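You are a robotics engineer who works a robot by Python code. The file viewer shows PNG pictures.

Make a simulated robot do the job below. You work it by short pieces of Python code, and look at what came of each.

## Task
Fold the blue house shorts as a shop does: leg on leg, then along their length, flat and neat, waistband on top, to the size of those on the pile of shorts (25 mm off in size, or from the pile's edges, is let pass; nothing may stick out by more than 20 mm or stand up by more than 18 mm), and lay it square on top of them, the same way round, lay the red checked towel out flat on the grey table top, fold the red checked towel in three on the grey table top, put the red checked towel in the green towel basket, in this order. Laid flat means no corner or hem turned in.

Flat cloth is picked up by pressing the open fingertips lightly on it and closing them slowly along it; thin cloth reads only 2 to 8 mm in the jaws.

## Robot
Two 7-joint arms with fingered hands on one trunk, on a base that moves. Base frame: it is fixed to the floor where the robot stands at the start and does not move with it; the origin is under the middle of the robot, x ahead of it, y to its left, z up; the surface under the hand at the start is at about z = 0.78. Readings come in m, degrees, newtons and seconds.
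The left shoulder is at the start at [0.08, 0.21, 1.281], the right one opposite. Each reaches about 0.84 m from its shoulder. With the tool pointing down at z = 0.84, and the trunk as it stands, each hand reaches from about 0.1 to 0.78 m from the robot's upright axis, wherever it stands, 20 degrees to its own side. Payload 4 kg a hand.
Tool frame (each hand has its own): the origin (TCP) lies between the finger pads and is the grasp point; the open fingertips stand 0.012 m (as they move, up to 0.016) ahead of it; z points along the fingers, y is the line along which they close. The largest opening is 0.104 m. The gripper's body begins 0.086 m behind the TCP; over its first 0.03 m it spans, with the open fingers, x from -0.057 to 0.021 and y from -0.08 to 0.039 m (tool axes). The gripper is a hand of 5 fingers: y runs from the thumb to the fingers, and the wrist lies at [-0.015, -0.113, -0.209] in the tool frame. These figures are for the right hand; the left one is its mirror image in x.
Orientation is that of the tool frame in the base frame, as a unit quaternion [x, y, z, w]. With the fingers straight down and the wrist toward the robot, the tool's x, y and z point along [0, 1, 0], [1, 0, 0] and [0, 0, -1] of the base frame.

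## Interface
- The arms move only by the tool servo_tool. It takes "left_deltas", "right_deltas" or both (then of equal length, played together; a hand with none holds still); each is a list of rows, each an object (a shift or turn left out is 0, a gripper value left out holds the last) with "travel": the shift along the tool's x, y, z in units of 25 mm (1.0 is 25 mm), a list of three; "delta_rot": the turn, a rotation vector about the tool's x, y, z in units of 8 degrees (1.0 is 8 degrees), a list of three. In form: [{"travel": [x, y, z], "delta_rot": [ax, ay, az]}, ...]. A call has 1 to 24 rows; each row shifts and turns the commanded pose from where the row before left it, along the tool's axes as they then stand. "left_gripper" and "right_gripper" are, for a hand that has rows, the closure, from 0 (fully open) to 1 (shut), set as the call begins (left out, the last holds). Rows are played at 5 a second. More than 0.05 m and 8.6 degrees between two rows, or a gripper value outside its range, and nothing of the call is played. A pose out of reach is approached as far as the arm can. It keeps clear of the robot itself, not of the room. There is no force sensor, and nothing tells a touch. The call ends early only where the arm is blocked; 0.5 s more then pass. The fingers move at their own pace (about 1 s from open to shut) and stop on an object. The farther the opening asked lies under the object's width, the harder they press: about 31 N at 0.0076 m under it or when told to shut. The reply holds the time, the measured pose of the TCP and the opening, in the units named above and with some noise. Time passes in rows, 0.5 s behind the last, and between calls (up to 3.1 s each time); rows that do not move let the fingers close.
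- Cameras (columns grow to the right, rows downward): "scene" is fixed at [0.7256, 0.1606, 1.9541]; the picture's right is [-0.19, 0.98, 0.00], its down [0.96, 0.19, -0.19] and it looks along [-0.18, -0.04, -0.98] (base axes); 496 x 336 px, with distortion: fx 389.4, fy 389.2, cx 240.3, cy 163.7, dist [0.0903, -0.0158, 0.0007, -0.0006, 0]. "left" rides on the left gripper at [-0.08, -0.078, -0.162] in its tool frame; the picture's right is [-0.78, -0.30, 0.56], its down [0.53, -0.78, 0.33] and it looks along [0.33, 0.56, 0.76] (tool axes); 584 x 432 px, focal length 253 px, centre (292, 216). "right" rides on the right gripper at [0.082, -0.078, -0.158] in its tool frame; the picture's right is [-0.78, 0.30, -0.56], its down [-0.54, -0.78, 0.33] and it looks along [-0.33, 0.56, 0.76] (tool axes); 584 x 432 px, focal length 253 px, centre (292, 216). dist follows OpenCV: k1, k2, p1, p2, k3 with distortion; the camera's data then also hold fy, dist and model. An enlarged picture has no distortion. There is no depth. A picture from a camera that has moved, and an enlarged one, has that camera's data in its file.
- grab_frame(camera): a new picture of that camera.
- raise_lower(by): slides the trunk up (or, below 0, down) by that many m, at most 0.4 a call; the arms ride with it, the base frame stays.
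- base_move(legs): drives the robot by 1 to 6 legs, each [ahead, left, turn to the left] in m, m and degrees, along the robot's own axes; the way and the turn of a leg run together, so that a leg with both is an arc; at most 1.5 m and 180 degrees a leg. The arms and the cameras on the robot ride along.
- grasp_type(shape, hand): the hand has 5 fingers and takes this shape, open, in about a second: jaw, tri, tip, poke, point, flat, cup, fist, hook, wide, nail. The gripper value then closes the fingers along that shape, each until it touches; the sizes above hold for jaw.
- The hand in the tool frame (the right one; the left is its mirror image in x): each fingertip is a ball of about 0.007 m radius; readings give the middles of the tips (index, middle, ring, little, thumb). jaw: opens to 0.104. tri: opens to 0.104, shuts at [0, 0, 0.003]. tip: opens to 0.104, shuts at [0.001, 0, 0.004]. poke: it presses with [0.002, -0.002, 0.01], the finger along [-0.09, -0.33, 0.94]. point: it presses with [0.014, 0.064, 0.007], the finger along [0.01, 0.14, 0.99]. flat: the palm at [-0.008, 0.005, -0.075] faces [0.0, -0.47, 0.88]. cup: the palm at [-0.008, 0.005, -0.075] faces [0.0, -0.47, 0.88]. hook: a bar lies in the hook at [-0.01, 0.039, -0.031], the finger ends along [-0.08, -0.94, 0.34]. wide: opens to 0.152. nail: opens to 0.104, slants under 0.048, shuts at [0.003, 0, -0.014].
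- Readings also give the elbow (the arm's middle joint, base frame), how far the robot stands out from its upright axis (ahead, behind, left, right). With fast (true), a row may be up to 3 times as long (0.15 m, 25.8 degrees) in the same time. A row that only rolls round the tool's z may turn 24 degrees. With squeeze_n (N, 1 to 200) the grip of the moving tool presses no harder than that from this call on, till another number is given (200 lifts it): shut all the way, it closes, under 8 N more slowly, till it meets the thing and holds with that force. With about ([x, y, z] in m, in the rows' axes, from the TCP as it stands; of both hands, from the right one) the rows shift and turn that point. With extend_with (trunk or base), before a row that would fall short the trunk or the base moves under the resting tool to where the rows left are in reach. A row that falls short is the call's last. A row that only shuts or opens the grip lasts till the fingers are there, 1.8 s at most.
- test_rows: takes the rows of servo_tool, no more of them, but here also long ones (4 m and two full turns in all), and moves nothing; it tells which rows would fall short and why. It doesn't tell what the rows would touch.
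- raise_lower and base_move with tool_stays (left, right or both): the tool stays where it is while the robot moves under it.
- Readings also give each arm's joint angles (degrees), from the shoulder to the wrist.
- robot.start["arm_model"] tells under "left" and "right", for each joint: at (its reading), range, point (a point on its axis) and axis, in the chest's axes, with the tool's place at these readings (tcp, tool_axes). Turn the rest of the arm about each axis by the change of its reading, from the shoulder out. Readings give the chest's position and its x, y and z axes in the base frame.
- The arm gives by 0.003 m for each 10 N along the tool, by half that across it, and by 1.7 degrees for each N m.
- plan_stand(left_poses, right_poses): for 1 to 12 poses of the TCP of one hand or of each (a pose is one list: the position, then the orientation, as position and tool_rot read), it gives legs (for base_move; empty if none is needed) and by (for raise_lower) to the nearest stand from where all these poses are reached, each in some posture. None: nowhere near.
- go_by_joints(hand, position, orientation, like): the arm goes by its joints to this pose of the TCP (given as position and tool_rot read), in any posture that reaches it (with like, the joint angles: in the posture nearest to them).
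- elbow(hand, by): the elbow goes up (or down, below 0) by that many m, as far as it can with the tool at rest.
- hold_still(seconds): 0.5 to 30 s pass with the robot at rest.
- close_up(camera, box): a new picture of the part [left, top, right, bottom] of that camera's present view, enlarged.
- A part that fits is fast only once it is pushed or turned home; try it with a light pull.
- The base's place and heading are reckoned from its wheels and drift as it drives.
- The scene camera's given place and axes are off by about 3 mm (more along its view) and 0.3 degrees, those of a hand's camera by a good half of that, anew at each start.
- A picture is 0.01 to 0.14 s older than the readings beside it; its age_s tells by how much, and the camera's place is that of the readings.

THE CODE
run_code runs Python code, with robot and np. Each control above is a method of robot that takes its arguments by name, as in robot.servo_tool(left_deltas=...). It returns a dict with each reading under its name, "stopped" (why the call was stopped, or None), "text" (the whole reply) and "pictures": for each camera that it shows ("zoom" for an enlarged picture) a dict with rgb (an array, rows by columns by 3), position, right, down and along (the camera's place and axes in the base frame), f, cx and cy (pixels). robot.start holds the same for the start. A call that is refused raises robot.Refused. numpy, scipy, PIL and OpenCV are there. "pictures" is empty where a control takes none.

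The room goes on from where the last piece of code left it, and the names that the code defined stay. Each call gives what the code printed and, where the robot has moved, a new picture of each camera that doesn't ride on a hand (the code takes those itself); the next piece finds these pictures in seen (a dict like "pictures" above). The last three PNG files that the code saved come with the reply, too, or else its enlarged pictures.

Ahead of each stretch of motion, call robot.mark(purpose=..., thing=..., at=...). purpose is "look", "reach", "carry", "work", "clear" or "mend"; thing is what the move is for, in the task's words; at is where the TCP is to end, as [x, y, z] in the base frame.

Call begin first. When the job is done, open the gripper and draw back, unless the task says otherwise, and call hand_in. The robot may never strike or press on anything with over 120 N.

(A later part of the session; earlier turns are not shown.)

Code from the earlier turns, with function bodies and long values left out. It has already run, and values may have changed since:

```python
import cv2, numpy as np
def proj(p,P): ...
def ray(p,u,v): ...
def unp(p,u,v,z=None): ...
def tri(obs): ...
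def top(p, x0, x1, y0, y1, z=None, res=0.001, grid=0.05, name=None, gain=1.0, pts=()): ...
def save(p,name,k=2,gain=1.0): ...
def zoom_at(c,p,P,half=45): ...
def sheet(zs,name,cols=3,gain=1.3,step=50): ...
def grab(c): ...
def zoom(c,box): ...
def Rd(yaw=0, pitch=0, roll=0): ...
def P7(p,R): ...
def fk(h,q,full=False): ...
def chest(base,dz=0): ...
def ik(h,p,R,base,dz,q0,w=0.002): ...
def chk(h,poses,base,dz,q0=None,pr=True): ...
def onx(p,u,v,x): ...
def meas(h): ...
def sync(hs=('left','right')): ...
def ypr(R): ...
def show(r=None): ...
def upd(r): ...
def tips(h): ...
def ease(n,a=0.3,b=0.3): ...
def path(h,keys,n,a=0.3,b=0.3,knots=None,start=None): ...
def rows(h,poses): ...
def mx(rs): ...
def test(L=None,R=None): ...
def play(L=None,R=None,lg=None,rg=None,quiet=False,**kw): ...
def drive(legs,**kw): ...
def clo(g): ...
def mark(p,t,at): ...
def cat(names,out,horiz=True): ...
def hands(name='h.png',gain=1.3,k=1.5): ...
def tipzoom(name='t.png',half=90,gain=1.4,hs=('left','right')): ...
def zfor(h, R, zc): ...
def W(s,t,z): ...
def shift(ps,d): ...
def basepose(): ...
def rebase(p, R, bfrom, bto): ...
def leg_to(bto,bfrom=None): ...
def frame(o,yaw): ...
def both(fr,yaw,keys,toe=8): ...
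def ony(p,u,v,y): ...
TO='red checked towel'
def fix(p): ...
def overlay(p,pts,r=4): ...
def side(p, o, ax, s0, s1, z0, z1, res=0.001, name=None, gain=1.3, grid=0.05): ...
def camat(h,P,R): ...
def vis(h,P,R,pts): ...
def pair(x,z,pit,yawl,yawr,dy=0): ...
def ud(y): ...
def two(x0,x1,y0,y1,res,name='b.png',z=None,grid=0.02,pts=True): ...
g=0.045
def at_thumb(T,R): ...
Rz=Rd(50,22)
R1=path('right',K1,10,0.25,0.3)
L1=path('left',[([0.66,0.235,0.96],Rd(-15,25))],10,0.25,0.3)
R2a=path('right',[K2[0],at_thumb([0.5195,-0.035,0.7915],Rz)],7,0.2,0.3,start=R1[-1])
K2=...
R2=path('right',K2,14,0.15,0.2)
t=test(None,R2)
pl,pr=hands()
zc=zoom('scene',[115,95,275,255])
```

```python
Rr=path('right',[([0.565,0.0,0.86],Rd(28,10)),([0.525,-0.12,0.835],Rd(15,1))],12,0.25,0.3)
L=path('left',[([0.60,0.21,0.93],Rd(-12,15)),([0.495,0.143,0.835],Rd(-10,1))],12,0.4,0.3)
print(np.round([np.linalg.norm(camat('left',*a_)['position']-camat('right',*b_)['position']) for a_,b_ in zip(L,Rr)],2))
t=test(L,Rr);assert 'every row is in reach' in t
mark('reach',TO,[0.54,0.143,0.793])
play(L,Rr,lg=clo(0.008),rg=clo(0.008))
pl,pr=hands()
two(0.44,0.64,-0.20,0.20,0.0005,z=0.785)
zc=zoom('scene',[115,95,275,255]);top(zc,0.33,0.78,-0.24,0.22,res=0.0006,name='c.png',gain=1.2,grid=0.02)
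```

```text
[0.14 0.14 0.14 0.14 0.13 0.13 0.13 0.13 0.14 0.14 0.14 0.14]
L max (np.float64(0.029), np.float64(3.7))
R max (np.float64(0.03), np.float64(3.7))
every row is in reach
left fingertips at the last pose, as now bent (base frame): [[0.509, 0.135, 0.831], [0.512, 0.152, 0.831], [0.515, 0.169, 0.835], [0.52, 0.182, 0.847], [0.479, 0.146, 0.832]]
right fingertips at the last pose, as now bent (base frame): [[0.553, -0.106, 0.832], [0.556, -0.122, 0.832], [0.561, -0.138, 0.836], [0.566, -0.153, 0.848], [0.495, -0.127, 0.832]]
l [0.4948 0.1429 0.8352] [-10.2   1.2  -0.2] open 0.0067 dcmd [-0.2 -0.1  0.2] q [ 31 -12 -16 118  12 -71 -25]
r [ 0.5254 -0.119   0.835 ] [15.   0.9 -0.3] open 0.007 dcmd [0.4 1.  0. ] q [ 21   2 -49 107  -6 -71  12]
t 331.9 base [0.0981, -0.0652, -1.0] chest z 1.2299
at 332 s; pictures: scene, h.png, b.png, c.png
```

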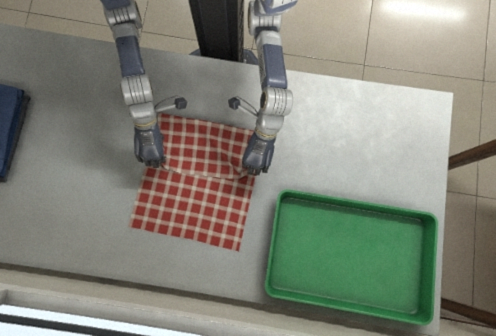

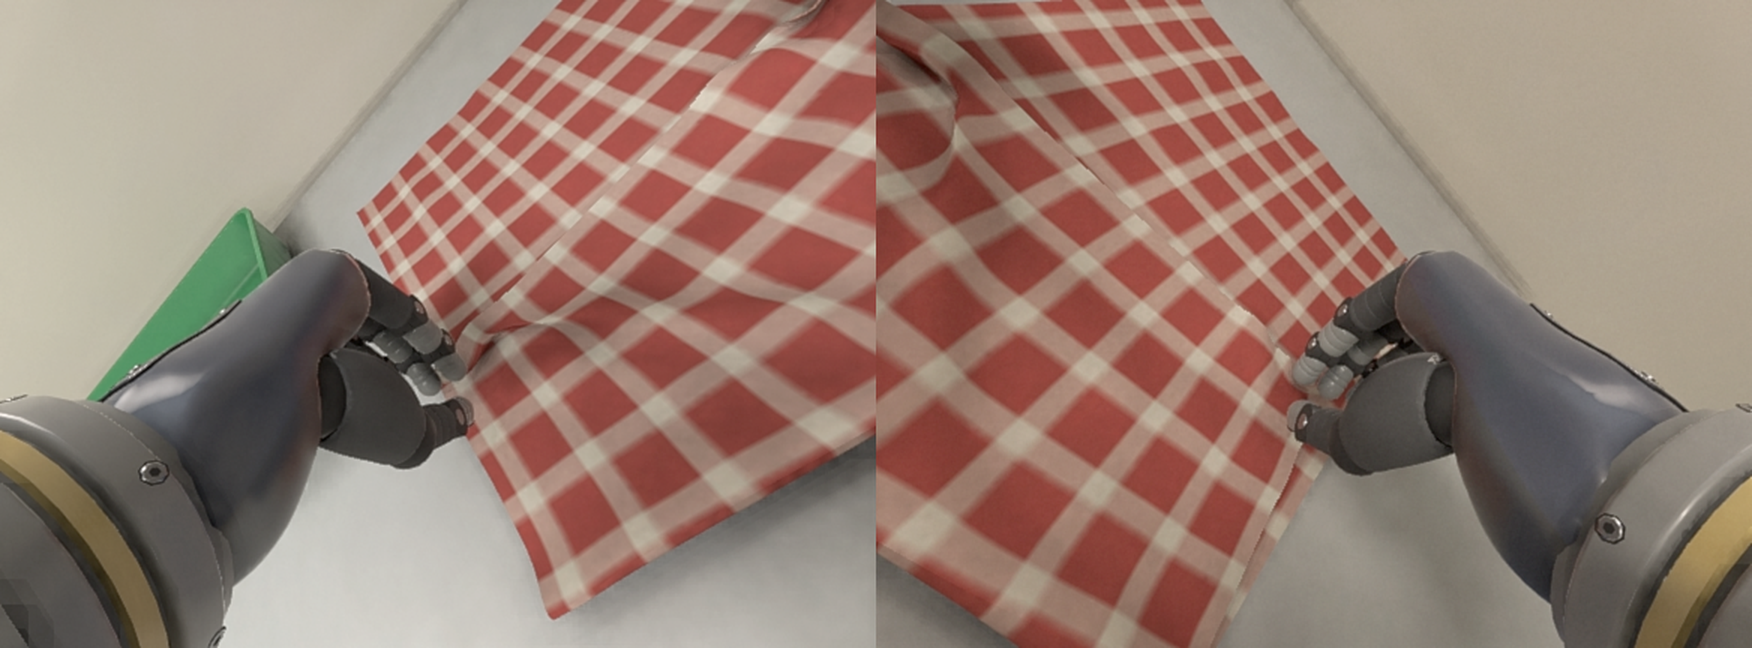

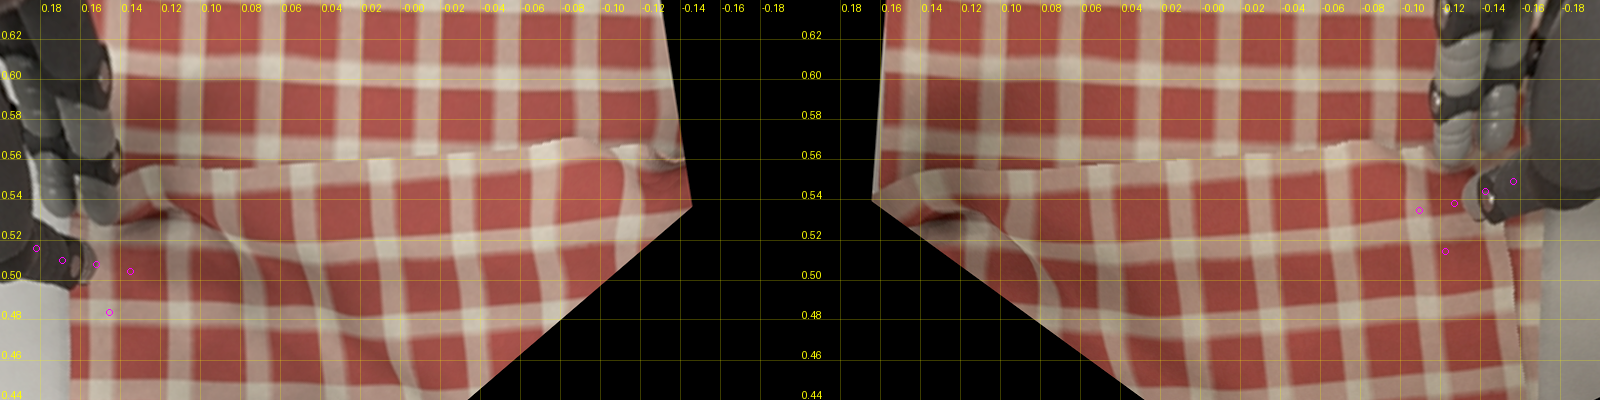

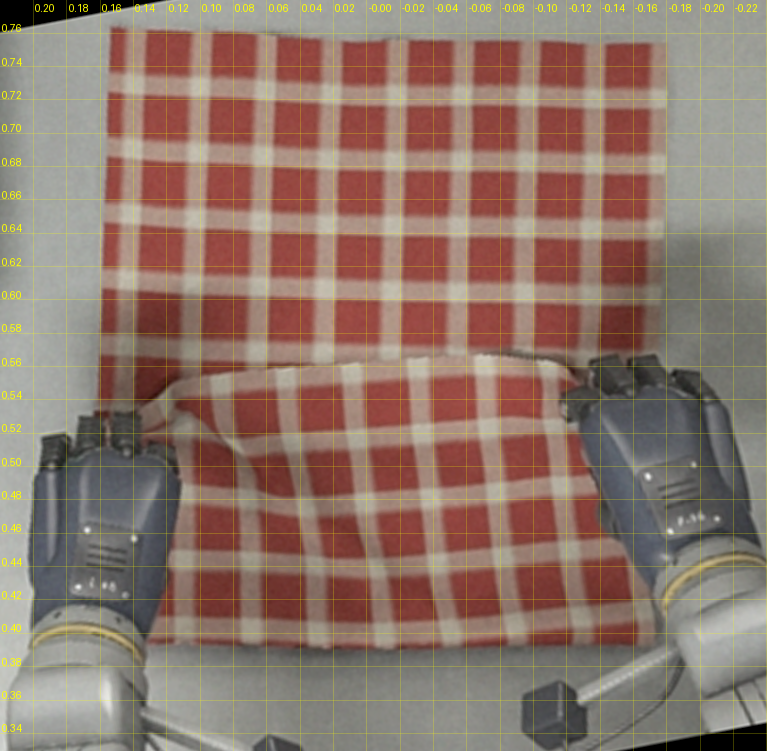

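```python
Rl=Rd(-10,0.5);Rq=Rd(15,0.5)
L=path('left',[([0.500,0.143,0.803],Rl),([0.515,0.143,0.7985],Rl),([0.538,0.143,0.7975],Rl),([0.540,0.143,0.7918],Rl)],9,0.2,0.3)
Rr=path('right',[([0.535,-0.110,0.815],Rq),([0.535,-0.109,0.7938],Rq)],9,0.3,0.3)
L+=[L[-1]]*5;Rr+=path('right',[([0.530,-0.132,0.7938],Rq)],5,0.3,0.3,start=Rr[-1])
L+=path('left',[([0.541,0.143,0.815],Rl),([0.60,0.138,0.855],Rl)],6,0.3,0.3,start=L[-1]);Rr+=path('right',[([0.531,-0.133,0.815],Rq),([0.595,-0.14,0.855],Rd(10,0.5))],6,0.3,0.3,start=Rr[-1])
t=test(L,Rr);assert 'every row is in reach' in t
mark('work',TO,[0.530,-0.132,0.794])
play(L,Rr)
pl,pr=hands()
zc=zoom('scene',[115,95,275,255]);top(zc,0.33,0.78,-0.24,0.22,res=0.0006,name='c.png',gain=1.2,grid=0.02)
```

```text
L max (np.float64(0.023), np.float64(0.2))
R max (np.float64(0.025), np.float64(1.5))
every row is in reach
left fingertips at the last pose, as now bent (base frame): [[0.61, 0.131, 0.851], [0.613, 0.148, 0.851], [0.616, 0.164, 0.855], [0.621, 0.178, 0.867], [0.588, 0.141, 0.852]]
right fingertips at the last pose, as now bent (base frame): [[0.605, -0.131, 0.851], [0.608, -0.148, 0.851], [0.612, -0.164, 0.855], [0.615, -0.179, 0.867], [0.583, -0.142, 0.852]]
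l [0.6002 0.1378 0.8557] [-10.    0.5  -0.1] open 0.007 dcmd [ 0.2 -0.2  0.7] q [ 28  12 -24 102  12 -75 -11]
r [ 0.5952 -0.1385  0.8554] [9.9 0.6 0. ] open 0.0073 dcmd [0.2 1.5 0.4] q [ 19  19 -47  98   2 -75  20]
t 336.5 base [0.0981, -0.0652, -1.0] chest z 1.2307
at 337 s; pictures: scene, h.png, c.png
```

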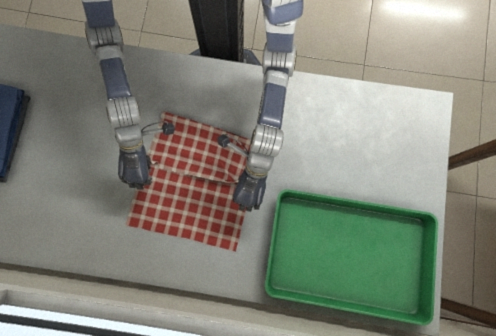

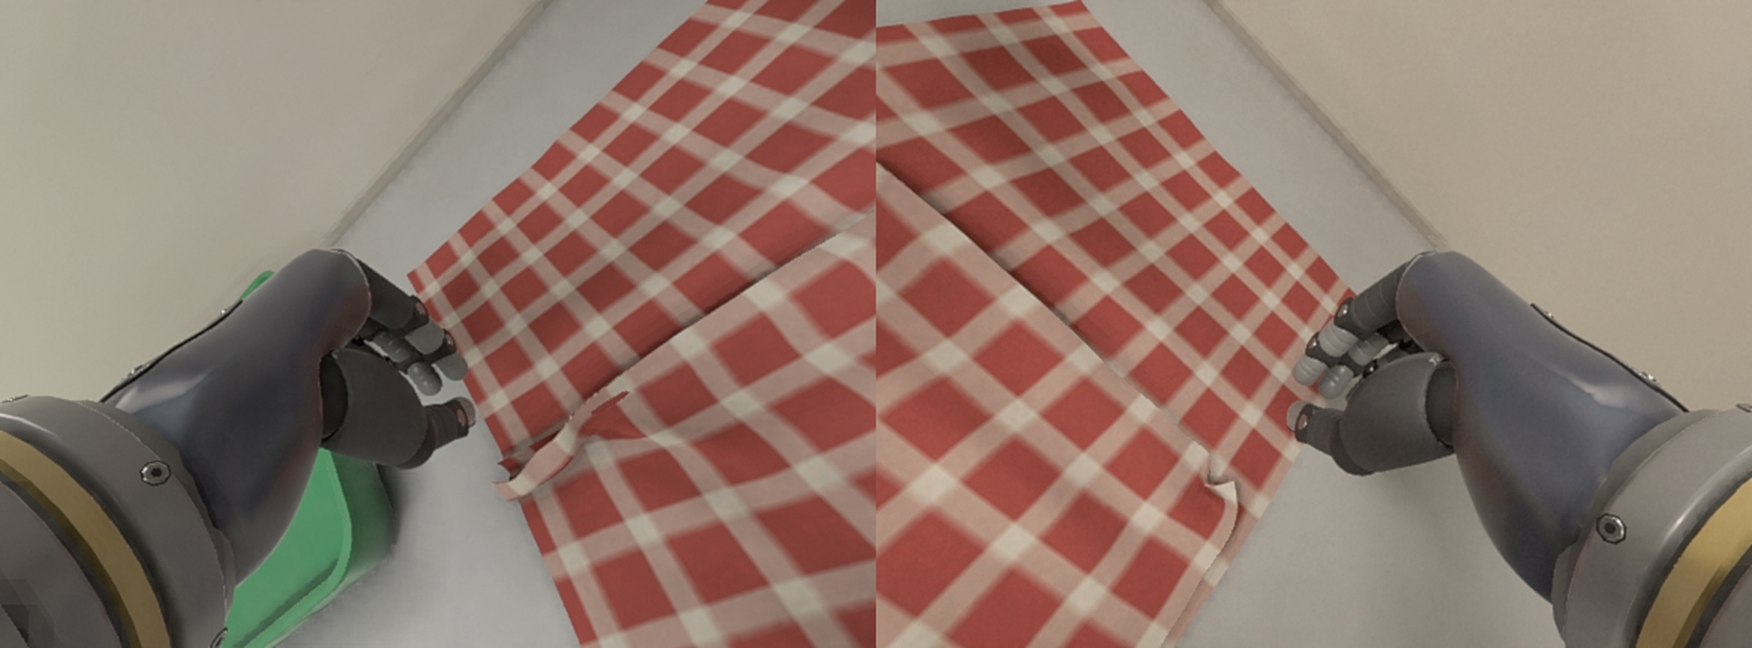

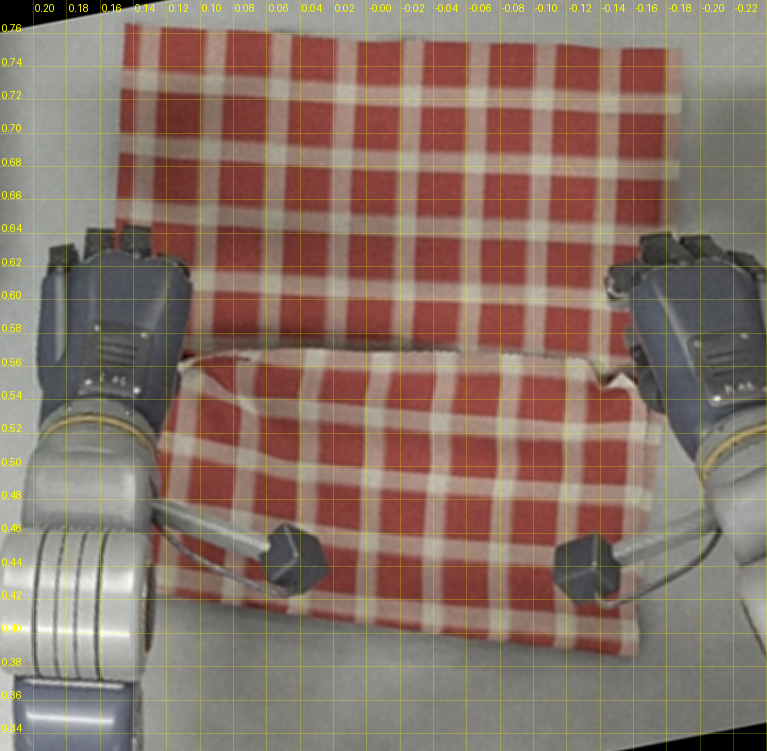

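```python
za=zoom('left',[310,240,450,344]);zb=zoom('right',[190,280,270,340])
sheet([za,zb],'a.png',cols=2,gain=1.5)
top(pl,0.46,0.66,0.02,0.20,res=0.0003,name='b.png',gain=1.3,grid=0.02,z=0.785,pts=tips('left'))
```

```text
at 337 s; pictures: a.png, b.png
```

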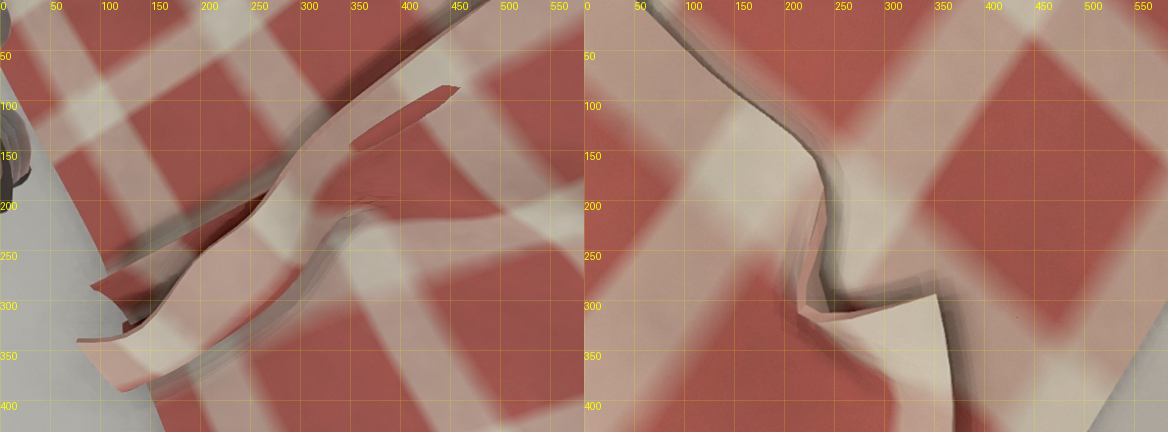

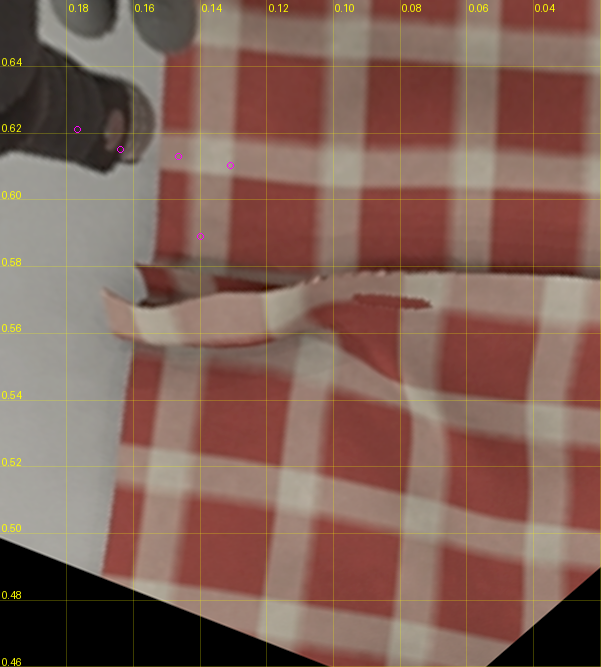

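```python
Rq=Rd(62,33);Rl=Rd(-14,0.5)
Rr=path('right',[([0.51,-0.04,0.85],Rd(42,24)),([0.472,0.098,0.818],Rq)],13,0.25,0.3)
L=path('left',[([0.585,0.145,0.865],Rl),([0.563,0.140,0.84],Rl)],13,0.25,0.3,knots=[0,0.7,1])
print(np.round([np.linalg.norm(camat('left',*a_)['position']-camat('right',*b_)['position']) for a_,b_ in zip(L,Rr)],2))
t=test(L,Rr)
t2=test(L+path('left',[([0.563,0.14,0.80],Rl)],3,start=L[-1]),Rr+path('right',[([0.472,0.098,0.797],Rq)],3,start=Rr[-1]))
```

```text
[0.15 0.16 0.17 0.18 0.2  0.21 0.22 0.22 0.21 0.2  0.19 0.19 0.18]
L max (np.float64(0.011), np.float64(0.6))
R max (np.float64(0.036), np.float64(7.1))
every row is in reach
left fingertips at the last pose, as now bent (base frame): [[0.572, 0.132, 0.835], [0.577, 0.149, 0.836], [0.581, 0.165, 0.84], [0.587, 0.178, 0.852], [0.552, 0.144, 0.837]]
right fingertips at the last pose, as now bent (base frame): [[0.472, 0.112, 0.821], [0.487, 0.104, 0.821], [0.501, 0.095, 0.824], [0.512, 0.083, 0.835], [0.468, 0.092, 0.809]]
L max (np.float64(0.019), np.float64(0.6))
R max (np.float64(0.036), np.float64(7.1))
every row is in reach
left fingertips at the last pose, as now bent (base frame): [[0.572, 0.132, 0.795], [0.577, 0.149, 0.796], [0.581, 0.165, 0.8], [0.587, 0.178, 0.812], [0.552, 0.143, 0.797]]
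right fingertips at the last pose, as now bent (base frame): [[0.472, 0.112, 0.8], [0.487, 0.104, 0.8], [0.501, 0.095, 0.804], [0.512, 0.083, 0.814], [0.468, 0.092, 0.788]]
at 337 s; pictures: scene
```

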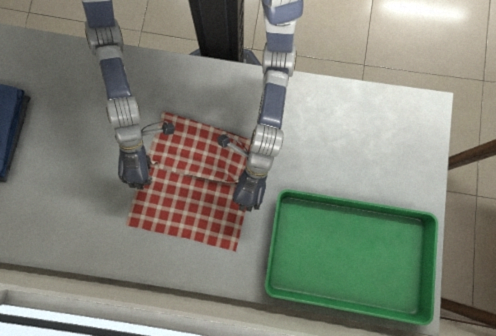

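```python
mark('mend',TO,[0.472,0.098,0.797])
pl_old=pl;za_old=za
play(L,Rr,lg=clo(0.024))
pl,pr=hands()
z1=zoom_at('right',pr,[0.565,0.14,0.795],60);z2=zoom_at('left',pl,[0.565,0.14,0.795],70)
sheet([z1,z2],'a.png',cols=2,gain=1.5)
```

```text
l [0.5628 0.1411 0.8406] [-13.8   0.4  -0.2] open 0.022 dcmd [-0.2  1.1  0.6] q [ 31   4 -22 106  15 -74 -20]
r [0.4716 0.0993 0.8181] [61.9 32.9 -0.2] open 0.0073 dcmd [-0.4  1.3  0.1] q [  9   0 -51  87  48 -26 -53]
t 339.6 base [0.0981, -0.0652, -1.0] chest z 1.2307
at 340 s; pictures: scene, h.png, a.png
```

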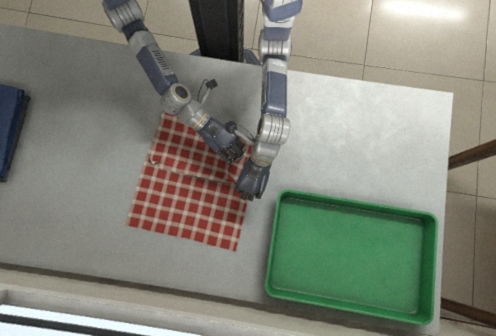

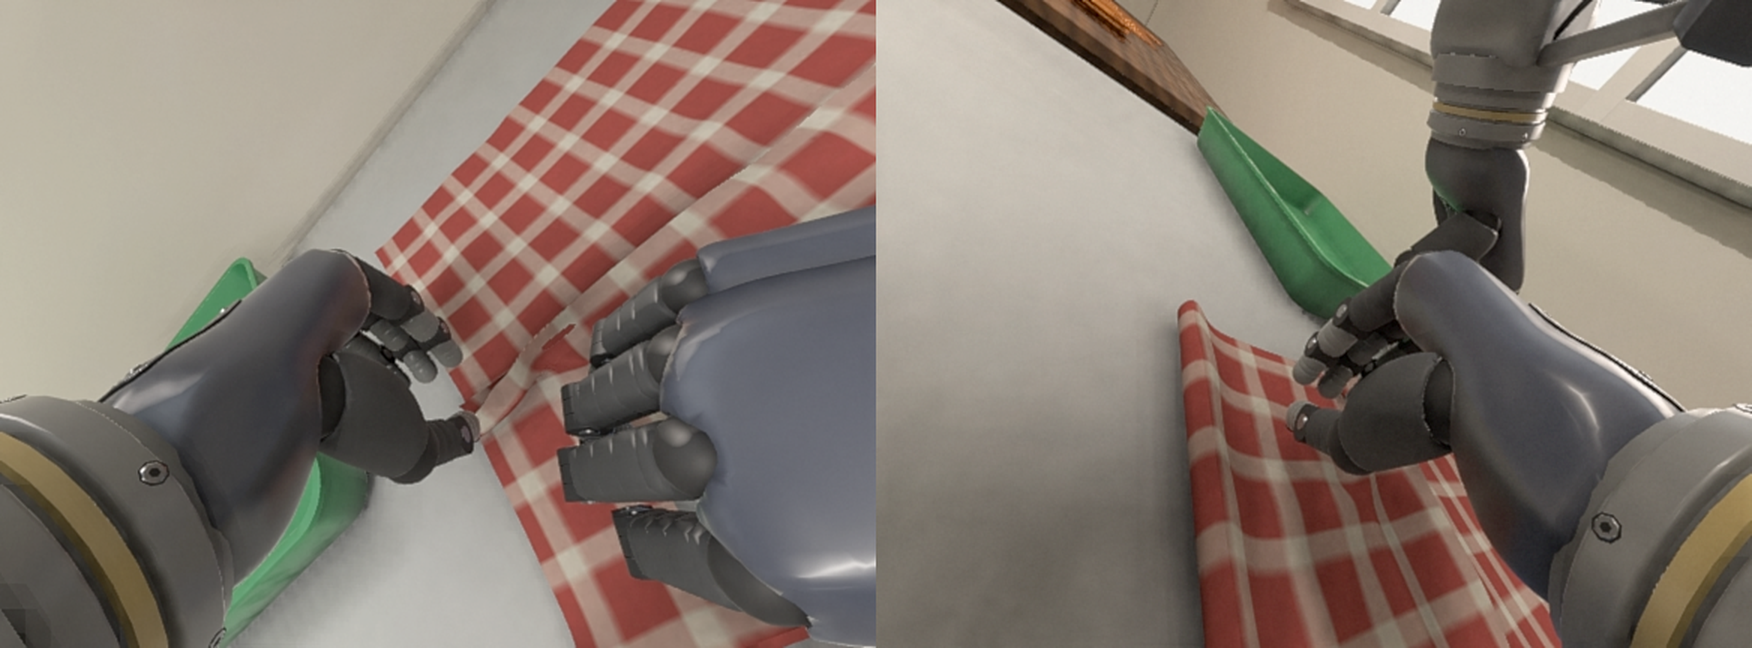

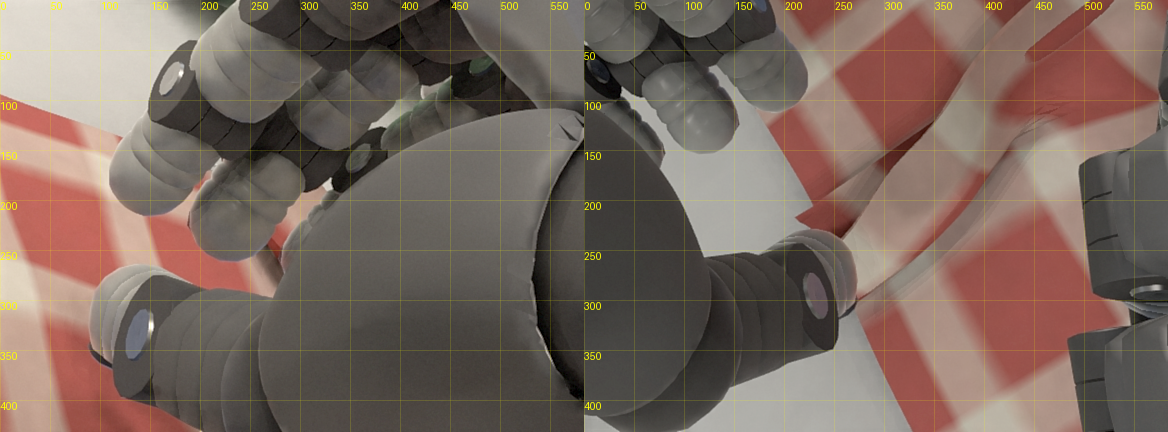

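```python
for nm,a_,b_ in [('crease tip',(90,286),(211,217)),('band far edge at stripe',(246,222),(336,137)),('band near edge at stripe',(293,272),(397,181)),('red streak end',(349,149),(440,56)),('flap edge cross',(149,387),(272,315))]:
    X,e=tri([(za_old,*a_),(z2,*b_)]);print(nm,np.round(X,4),np.round(e[0],4))
top(z2,0.52,0.62,0.08,0.18,res=0.0002,name='b.png',gain=1.4,grid=0.01,z=0.795,pts=tips('left'))
print(np.round(tips('left'),4))
```

```text
crease tip [0.5757 0.1537 0.8008] 0.0002
band far edge at stripe [0.5655 0.118  0.8073] 0.0011
band near edge at stripe [0.5564 0.1179 0.7924] 0.0002
red streak end [0.5665 0.0931 0.8005] 0.0002
flap edge cross [0.5567 0.1602 0.7836] 0.0001
[[0.58   0.1304 0.8359]
 [0.5832 0.1472 0.8364]
 [0.589  0.1632 0.8402]
 [0.5926 0.1771 0.8527]
 [0.5436 0.1452 0.8376]]
at 340 s; pictures: b.png
```

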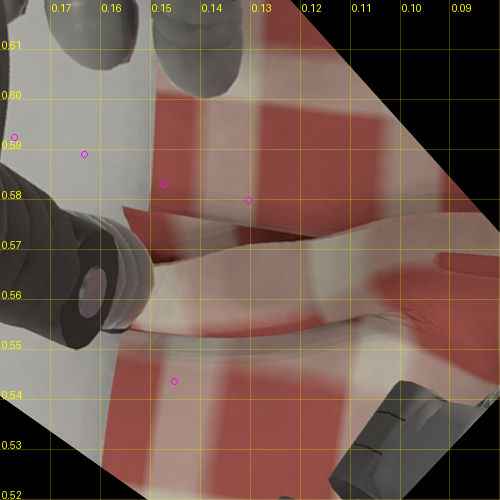

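```python
Rr=path('right',[([0.472,0.098,0.7972],Rq)],4,0.3,0.4)
Rr+=path('right',[([0.450,0.096,0.7972],Rq)],5,0.3,0.3,start=Rr[-1])
play(None,Rr)
pl,pr=hands()
z2=zoom_at('left',pl,[0.555,0.13,0.795],80);sheet([z2],'a.png',cols=1,gain=1.5)
top(pl,0.48,0.64,0.02,0.18,res=0.0003,name='b.png',gain=1.4,grid=0.01,z=0.79,pts=tips('left'))
```

```text
l [0.5628 0.1408 0.8408] [-13.8   0.4  -0.2] open 0.022 dcmd [-0.2  0.8  0.8] q [ 31   4 -22 106  15 -74 -20]
r [0.4506 0.0968 0.7981] [61.8 32.9 -0.3] open 0.0077 dcmd [0.6 0.8 0.9] q [  9  -6 -50  86  53 -25 -63]
t 341.6 base [0.0981, -0.0652, -1.0] chest z 1.2306
at 342 s; pictures: scene, h.png, a.png, b.png
```

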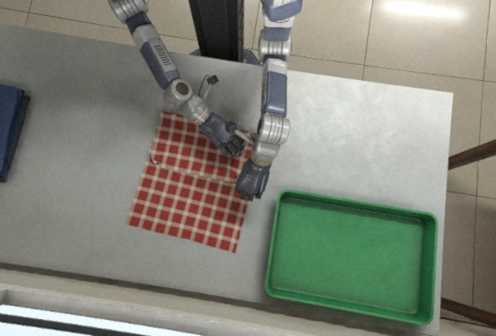

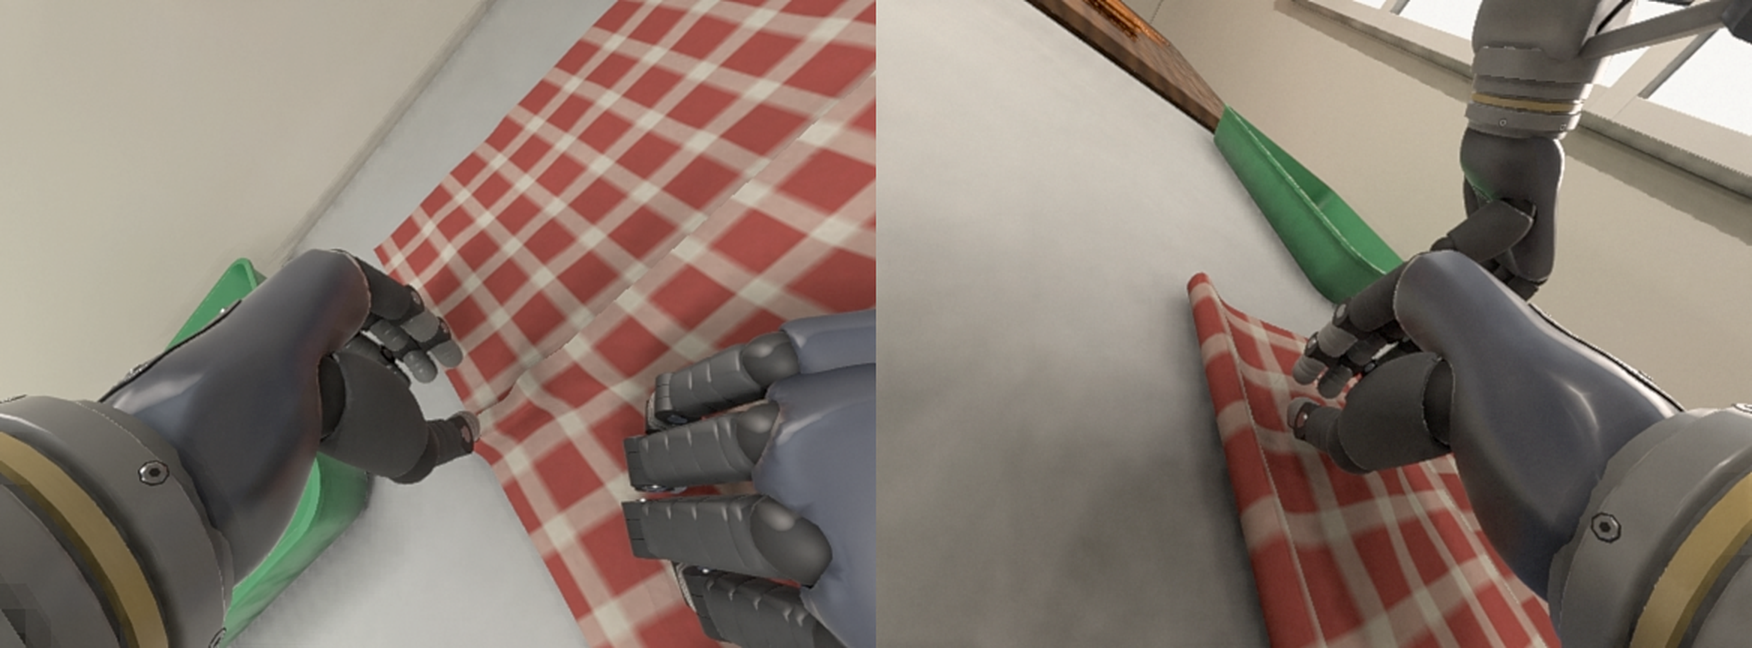

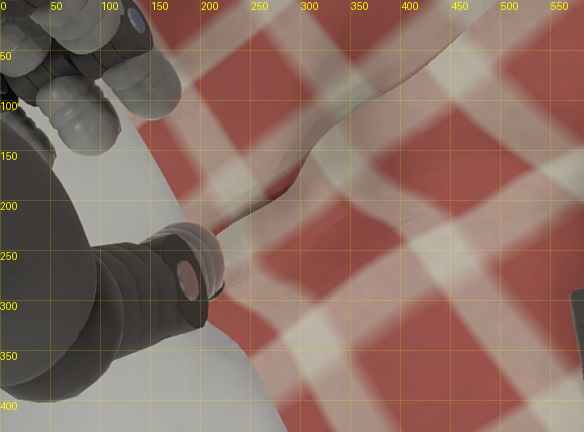

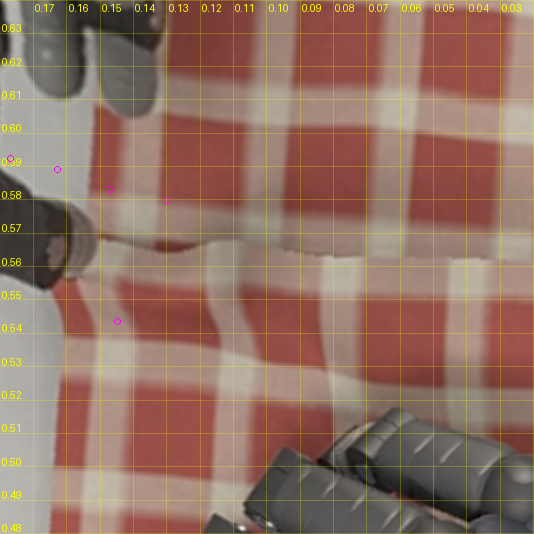

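```python
g=0.027;hy=-3
Rl=Rd(hy,0.5);Rq=Rd(hy+2,0.5)
a=np.array([0.767,0.121,0.826])-(g/2+0.008)*ud(hy);b=np.array([0.752,-0.166,0.826])-(g/2+0.008)*ud(hy)
Rr=path('right',[([0.452,0.085,0.818],Rd(60,32)),([0.56,-0.07,0.86],Rd(30,16)),(b,Rq)],17,0.2,0.25)
L=path('left',[([0.65,0.135,0.858],Rd(-8,0.5)),(a,Rl)],17,0.25,0.3)
print(np.round([np.linalg.norm(camat('left',*a_)['position']-camat('right',*b_)['position']) for a_,b_ in zip(L,Rr)],2))
t=test(L,Rr);assert 'every row is in reach' in t
mark('reach',TO,a-[0,0,0.035])
play(L,Rr,lg=clo(g),rg=clo(g))
pl,pr=hands()
two(0.66,0.80,-0.23,0.19,0.0005,z=0.783)
zc=zoom('scene',[115,95,275,255]);top(zc,0.33,0.78,-0.24,0.22,res=0.0006,name='c.png',gain=1.2,grid=0.02)
print(np.round(tips('left'),4),np.round(tips('right'),4))
```

```text
[0.21 0.21 0.21 0.22 0.22 0.22 0.21 0.21 0.2  0.19 0.18 0.16 0.15 0.14 0.13 0.13 0.13]
L max (np.float64(0.016), np.float64(1.0))
R max (np.float64(0.036), np.float64(5.5))
every row is in reach
left fingertips at the last pose, as now bent (base frame): [[0.764, 0.116, 0.822], [0.765, 0.133, 0.823], [0.766, 0.15, 0.827], [0.769, 0.164, 0.839], [0.726, 0.124, 0.824]]
right fingertips at the last pose, as now bent (base frame): [[0.742, -0.158, 0.822], [0.741, -0.175, 0.823], [0.742, -0.192, 0.827], [0.743, -0.207, 0.839], [0.721, -0.164, 0.823]]
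l [0.7456 0.1222 0.8271] [-3.   0.3  0. ] open 0.0255 dcmd [0.1 0.1 1.1] q [ 15  36 -25  64  11 -60   6]
r [ 0.7306 -0.1639  0.826 ] [-1.   0.4 -0.2] open 0.0265 dcmd [0.1 1.  0. ] q [ 10  41 -45  64   8 -62  34]
t 345.5 base [0.0981, -0.0652, -1.0] chest z 1.2304
[[0.7653 0.1149 0.8234]
 [0.7661 0.1319 0.8235]
 [0.768  0.1492 0.8268]
 [0.7701 0.1628 0.8388]
 [0.7241 0.1232 0.8236]] [[ 0.7517 -0.158   0.8225]
 [ 0.7504 -0.1748  0.8221]
 [ 0.7512 -0.1934  0.8262]
 [ 0.7527 -0.2065  0.8391]
 [ 0.7086 -0.1631  0.8223]]
at 345 s; pictures: scene, h.png, b.png, c.png
```

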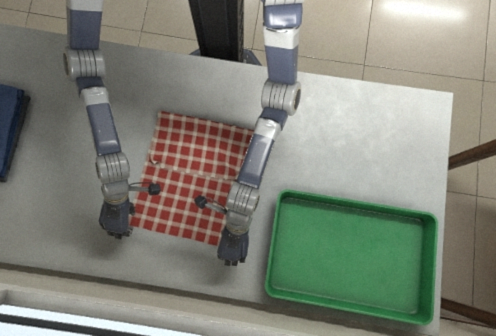

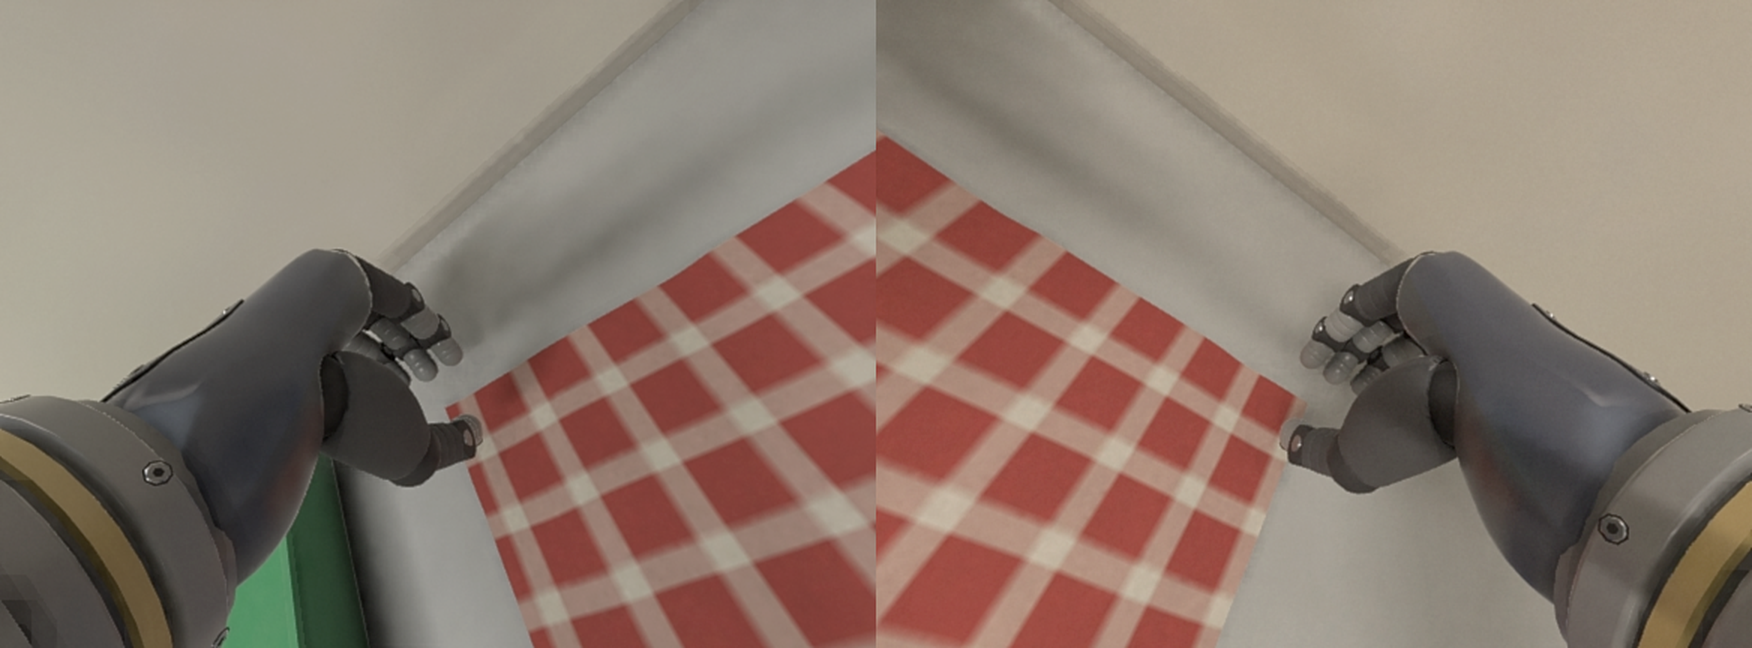

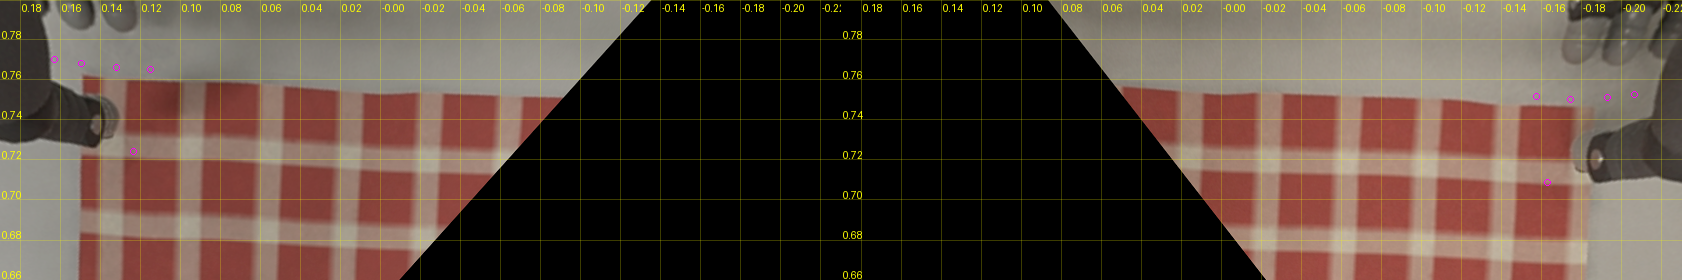

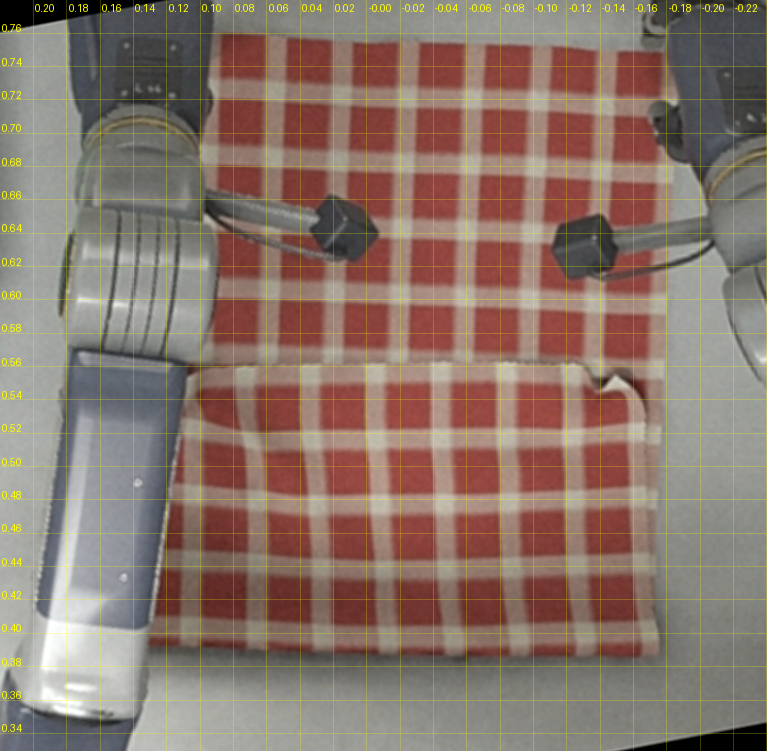

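```python
a=np.array([0.7378,0.1205,0.7902]);b=np.array([0.7246,-0.1625,0.7902])
play(path('left',[(a+[0,0,0.012],Rl),(a,Rl)],5,0.25,0.45),path('right',[(b+[0,0,0.012],Rq),(b,Rq)],5,0.25,0.45))
print(np.round(tips('left'),4),np.round(tips('right'),4))
a2=a-0.007*ud(hy);b2=b-0.007*ud(hy)
L=path('left',[(a2,Rl)],3,0.1,0.1);Rr=path('right',[(b2,Rq)],3,0.1,0.1);L+=[L[-1]]*3;Rr+=[Rr[-1]]*3
play(L,Rr,lg=1.0,rg=1.0,squeeze_n=7)
pl,pr=hands()
sheet([zoom_at('left',pl,a2,60),zoom_at('right',pr,b2,60)],'a.png',cols=2,gain=1.5)
for h in('left','right'):
    T=tips(h);print(h,np.round(np.linalg.norm(T[:2]-T[4],axis=1),4))
```

```text
l [0.7376 0.121  0.7928] [-3.   0.5  0. ] open 0.0257 dcmd [-0.2  0.5  2.6] q [ 15  33 -25  62  10 -55   6]
r [ 0.7248 -0.1614  0.7929] [-1.   0.6 -0.2] open 0.0267 dcmd [0.2 1.1 2.7] q [  9  39 -46  60   6 -57  35]
t 347.0 base [0.0981, -0.0652, -1.0] chest z 1.2306
[[0.7573 0.1137 0.7892]
 [0.7581 0.1307 0.7893]
 [0.76   0.148  0.7926]
 [0.7621 0.1616 0.8046]
 [0.7152 0.1221 0.7898]] [[ 0.7446 -0.1559  0.7894]
 [ 0.7447 -0.1723  0.789 ]
 [ 0.7454 -0.1909  0.7931]
 [ 0.7469 -0.204   0.8061]
 [ 0.7028 -0.1606  0.7892]]
l [0.7307 0.1208 0.7927] [-3.1  0.2  0.1] open 0.0 dcmd [-0.1 -0.1  2.5] q [ 16  32 -25  63  10 -56   6]
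r [ 0.7175 -0.1601  0.7933] [-0.9  0.6 -0.2] open 0.0 dcmd [-0.1  2.   3.1] q [ 10  37 -46  62   5 -58  35]
t 348.7 base [0.098, -0.0652, -1.0] chest z 1.2304
left [0.0105 0.0123]
right [0.0102 0.0114]
at 350 s; pictures: scene, h.png, a.png
```

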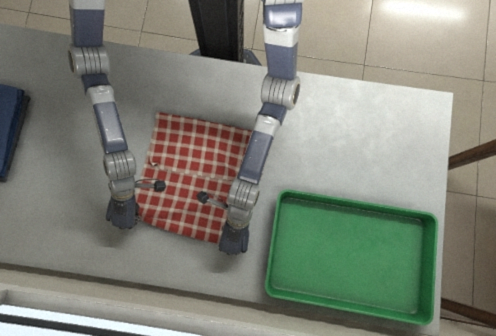

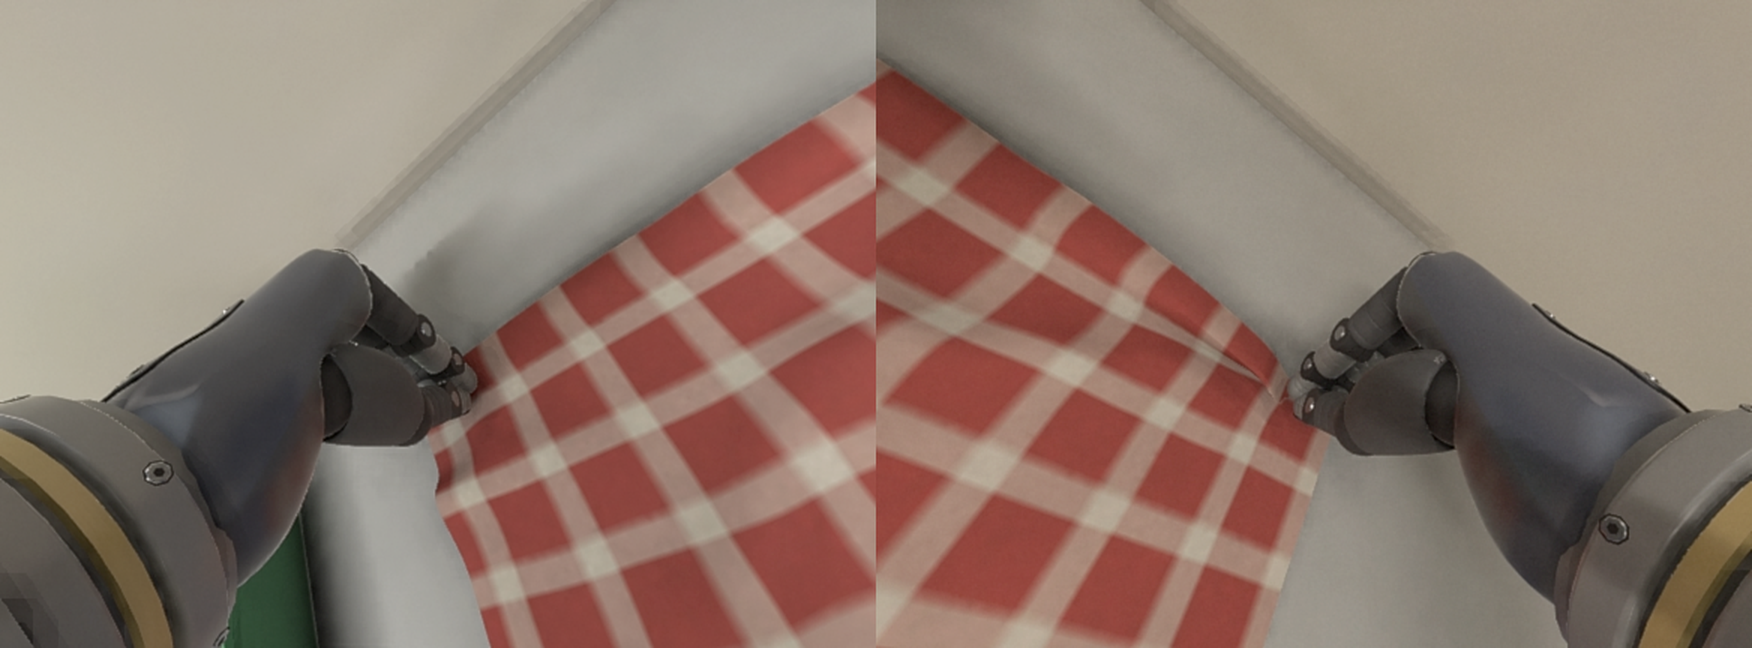

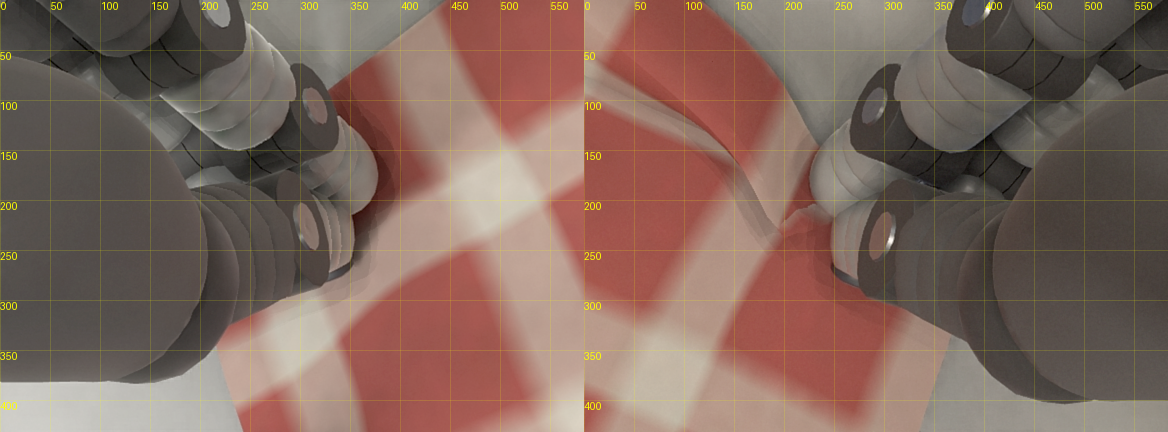

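```python
mark('mend',TO,a2+[0,0,0.022])
play(path('left',[(a2+[0,0,0.026],Rl)],4,0.3,0.3),path('right',[(b2+[-0.01,0,0.026],Rq)],4,0.3,0.3),squeeze_n=12)
pl,pr=hands()
two(0.64,0.80,-0.23,0.19,0.0005,z=0.783)
sheet([zoom_at('left',pl,a2,80),zoom_at('right',pr,b2,80)],'a.png',cols=2,gain=1.5)
```

```text
l [0.7304 0.1214 0.8172] [-3.   0.3  0. ] open 0.0 dcmd [-0.4  0.5  1. ] q [ 16  33 -25  68  10 -60   6]
r [ 0.7074 -0.1612  0.8159] [-1.   0.5 -0.2] open 0.0 dcmd [-0.2  0.9 -0.3] q [ 12  37 -47  68   5 -63  35]
t 350.8 base [0.0981, -0.0652, -1.0] chest z 1.2305
at 352 s; pictures: scene, h.png, b.png, a.png
```

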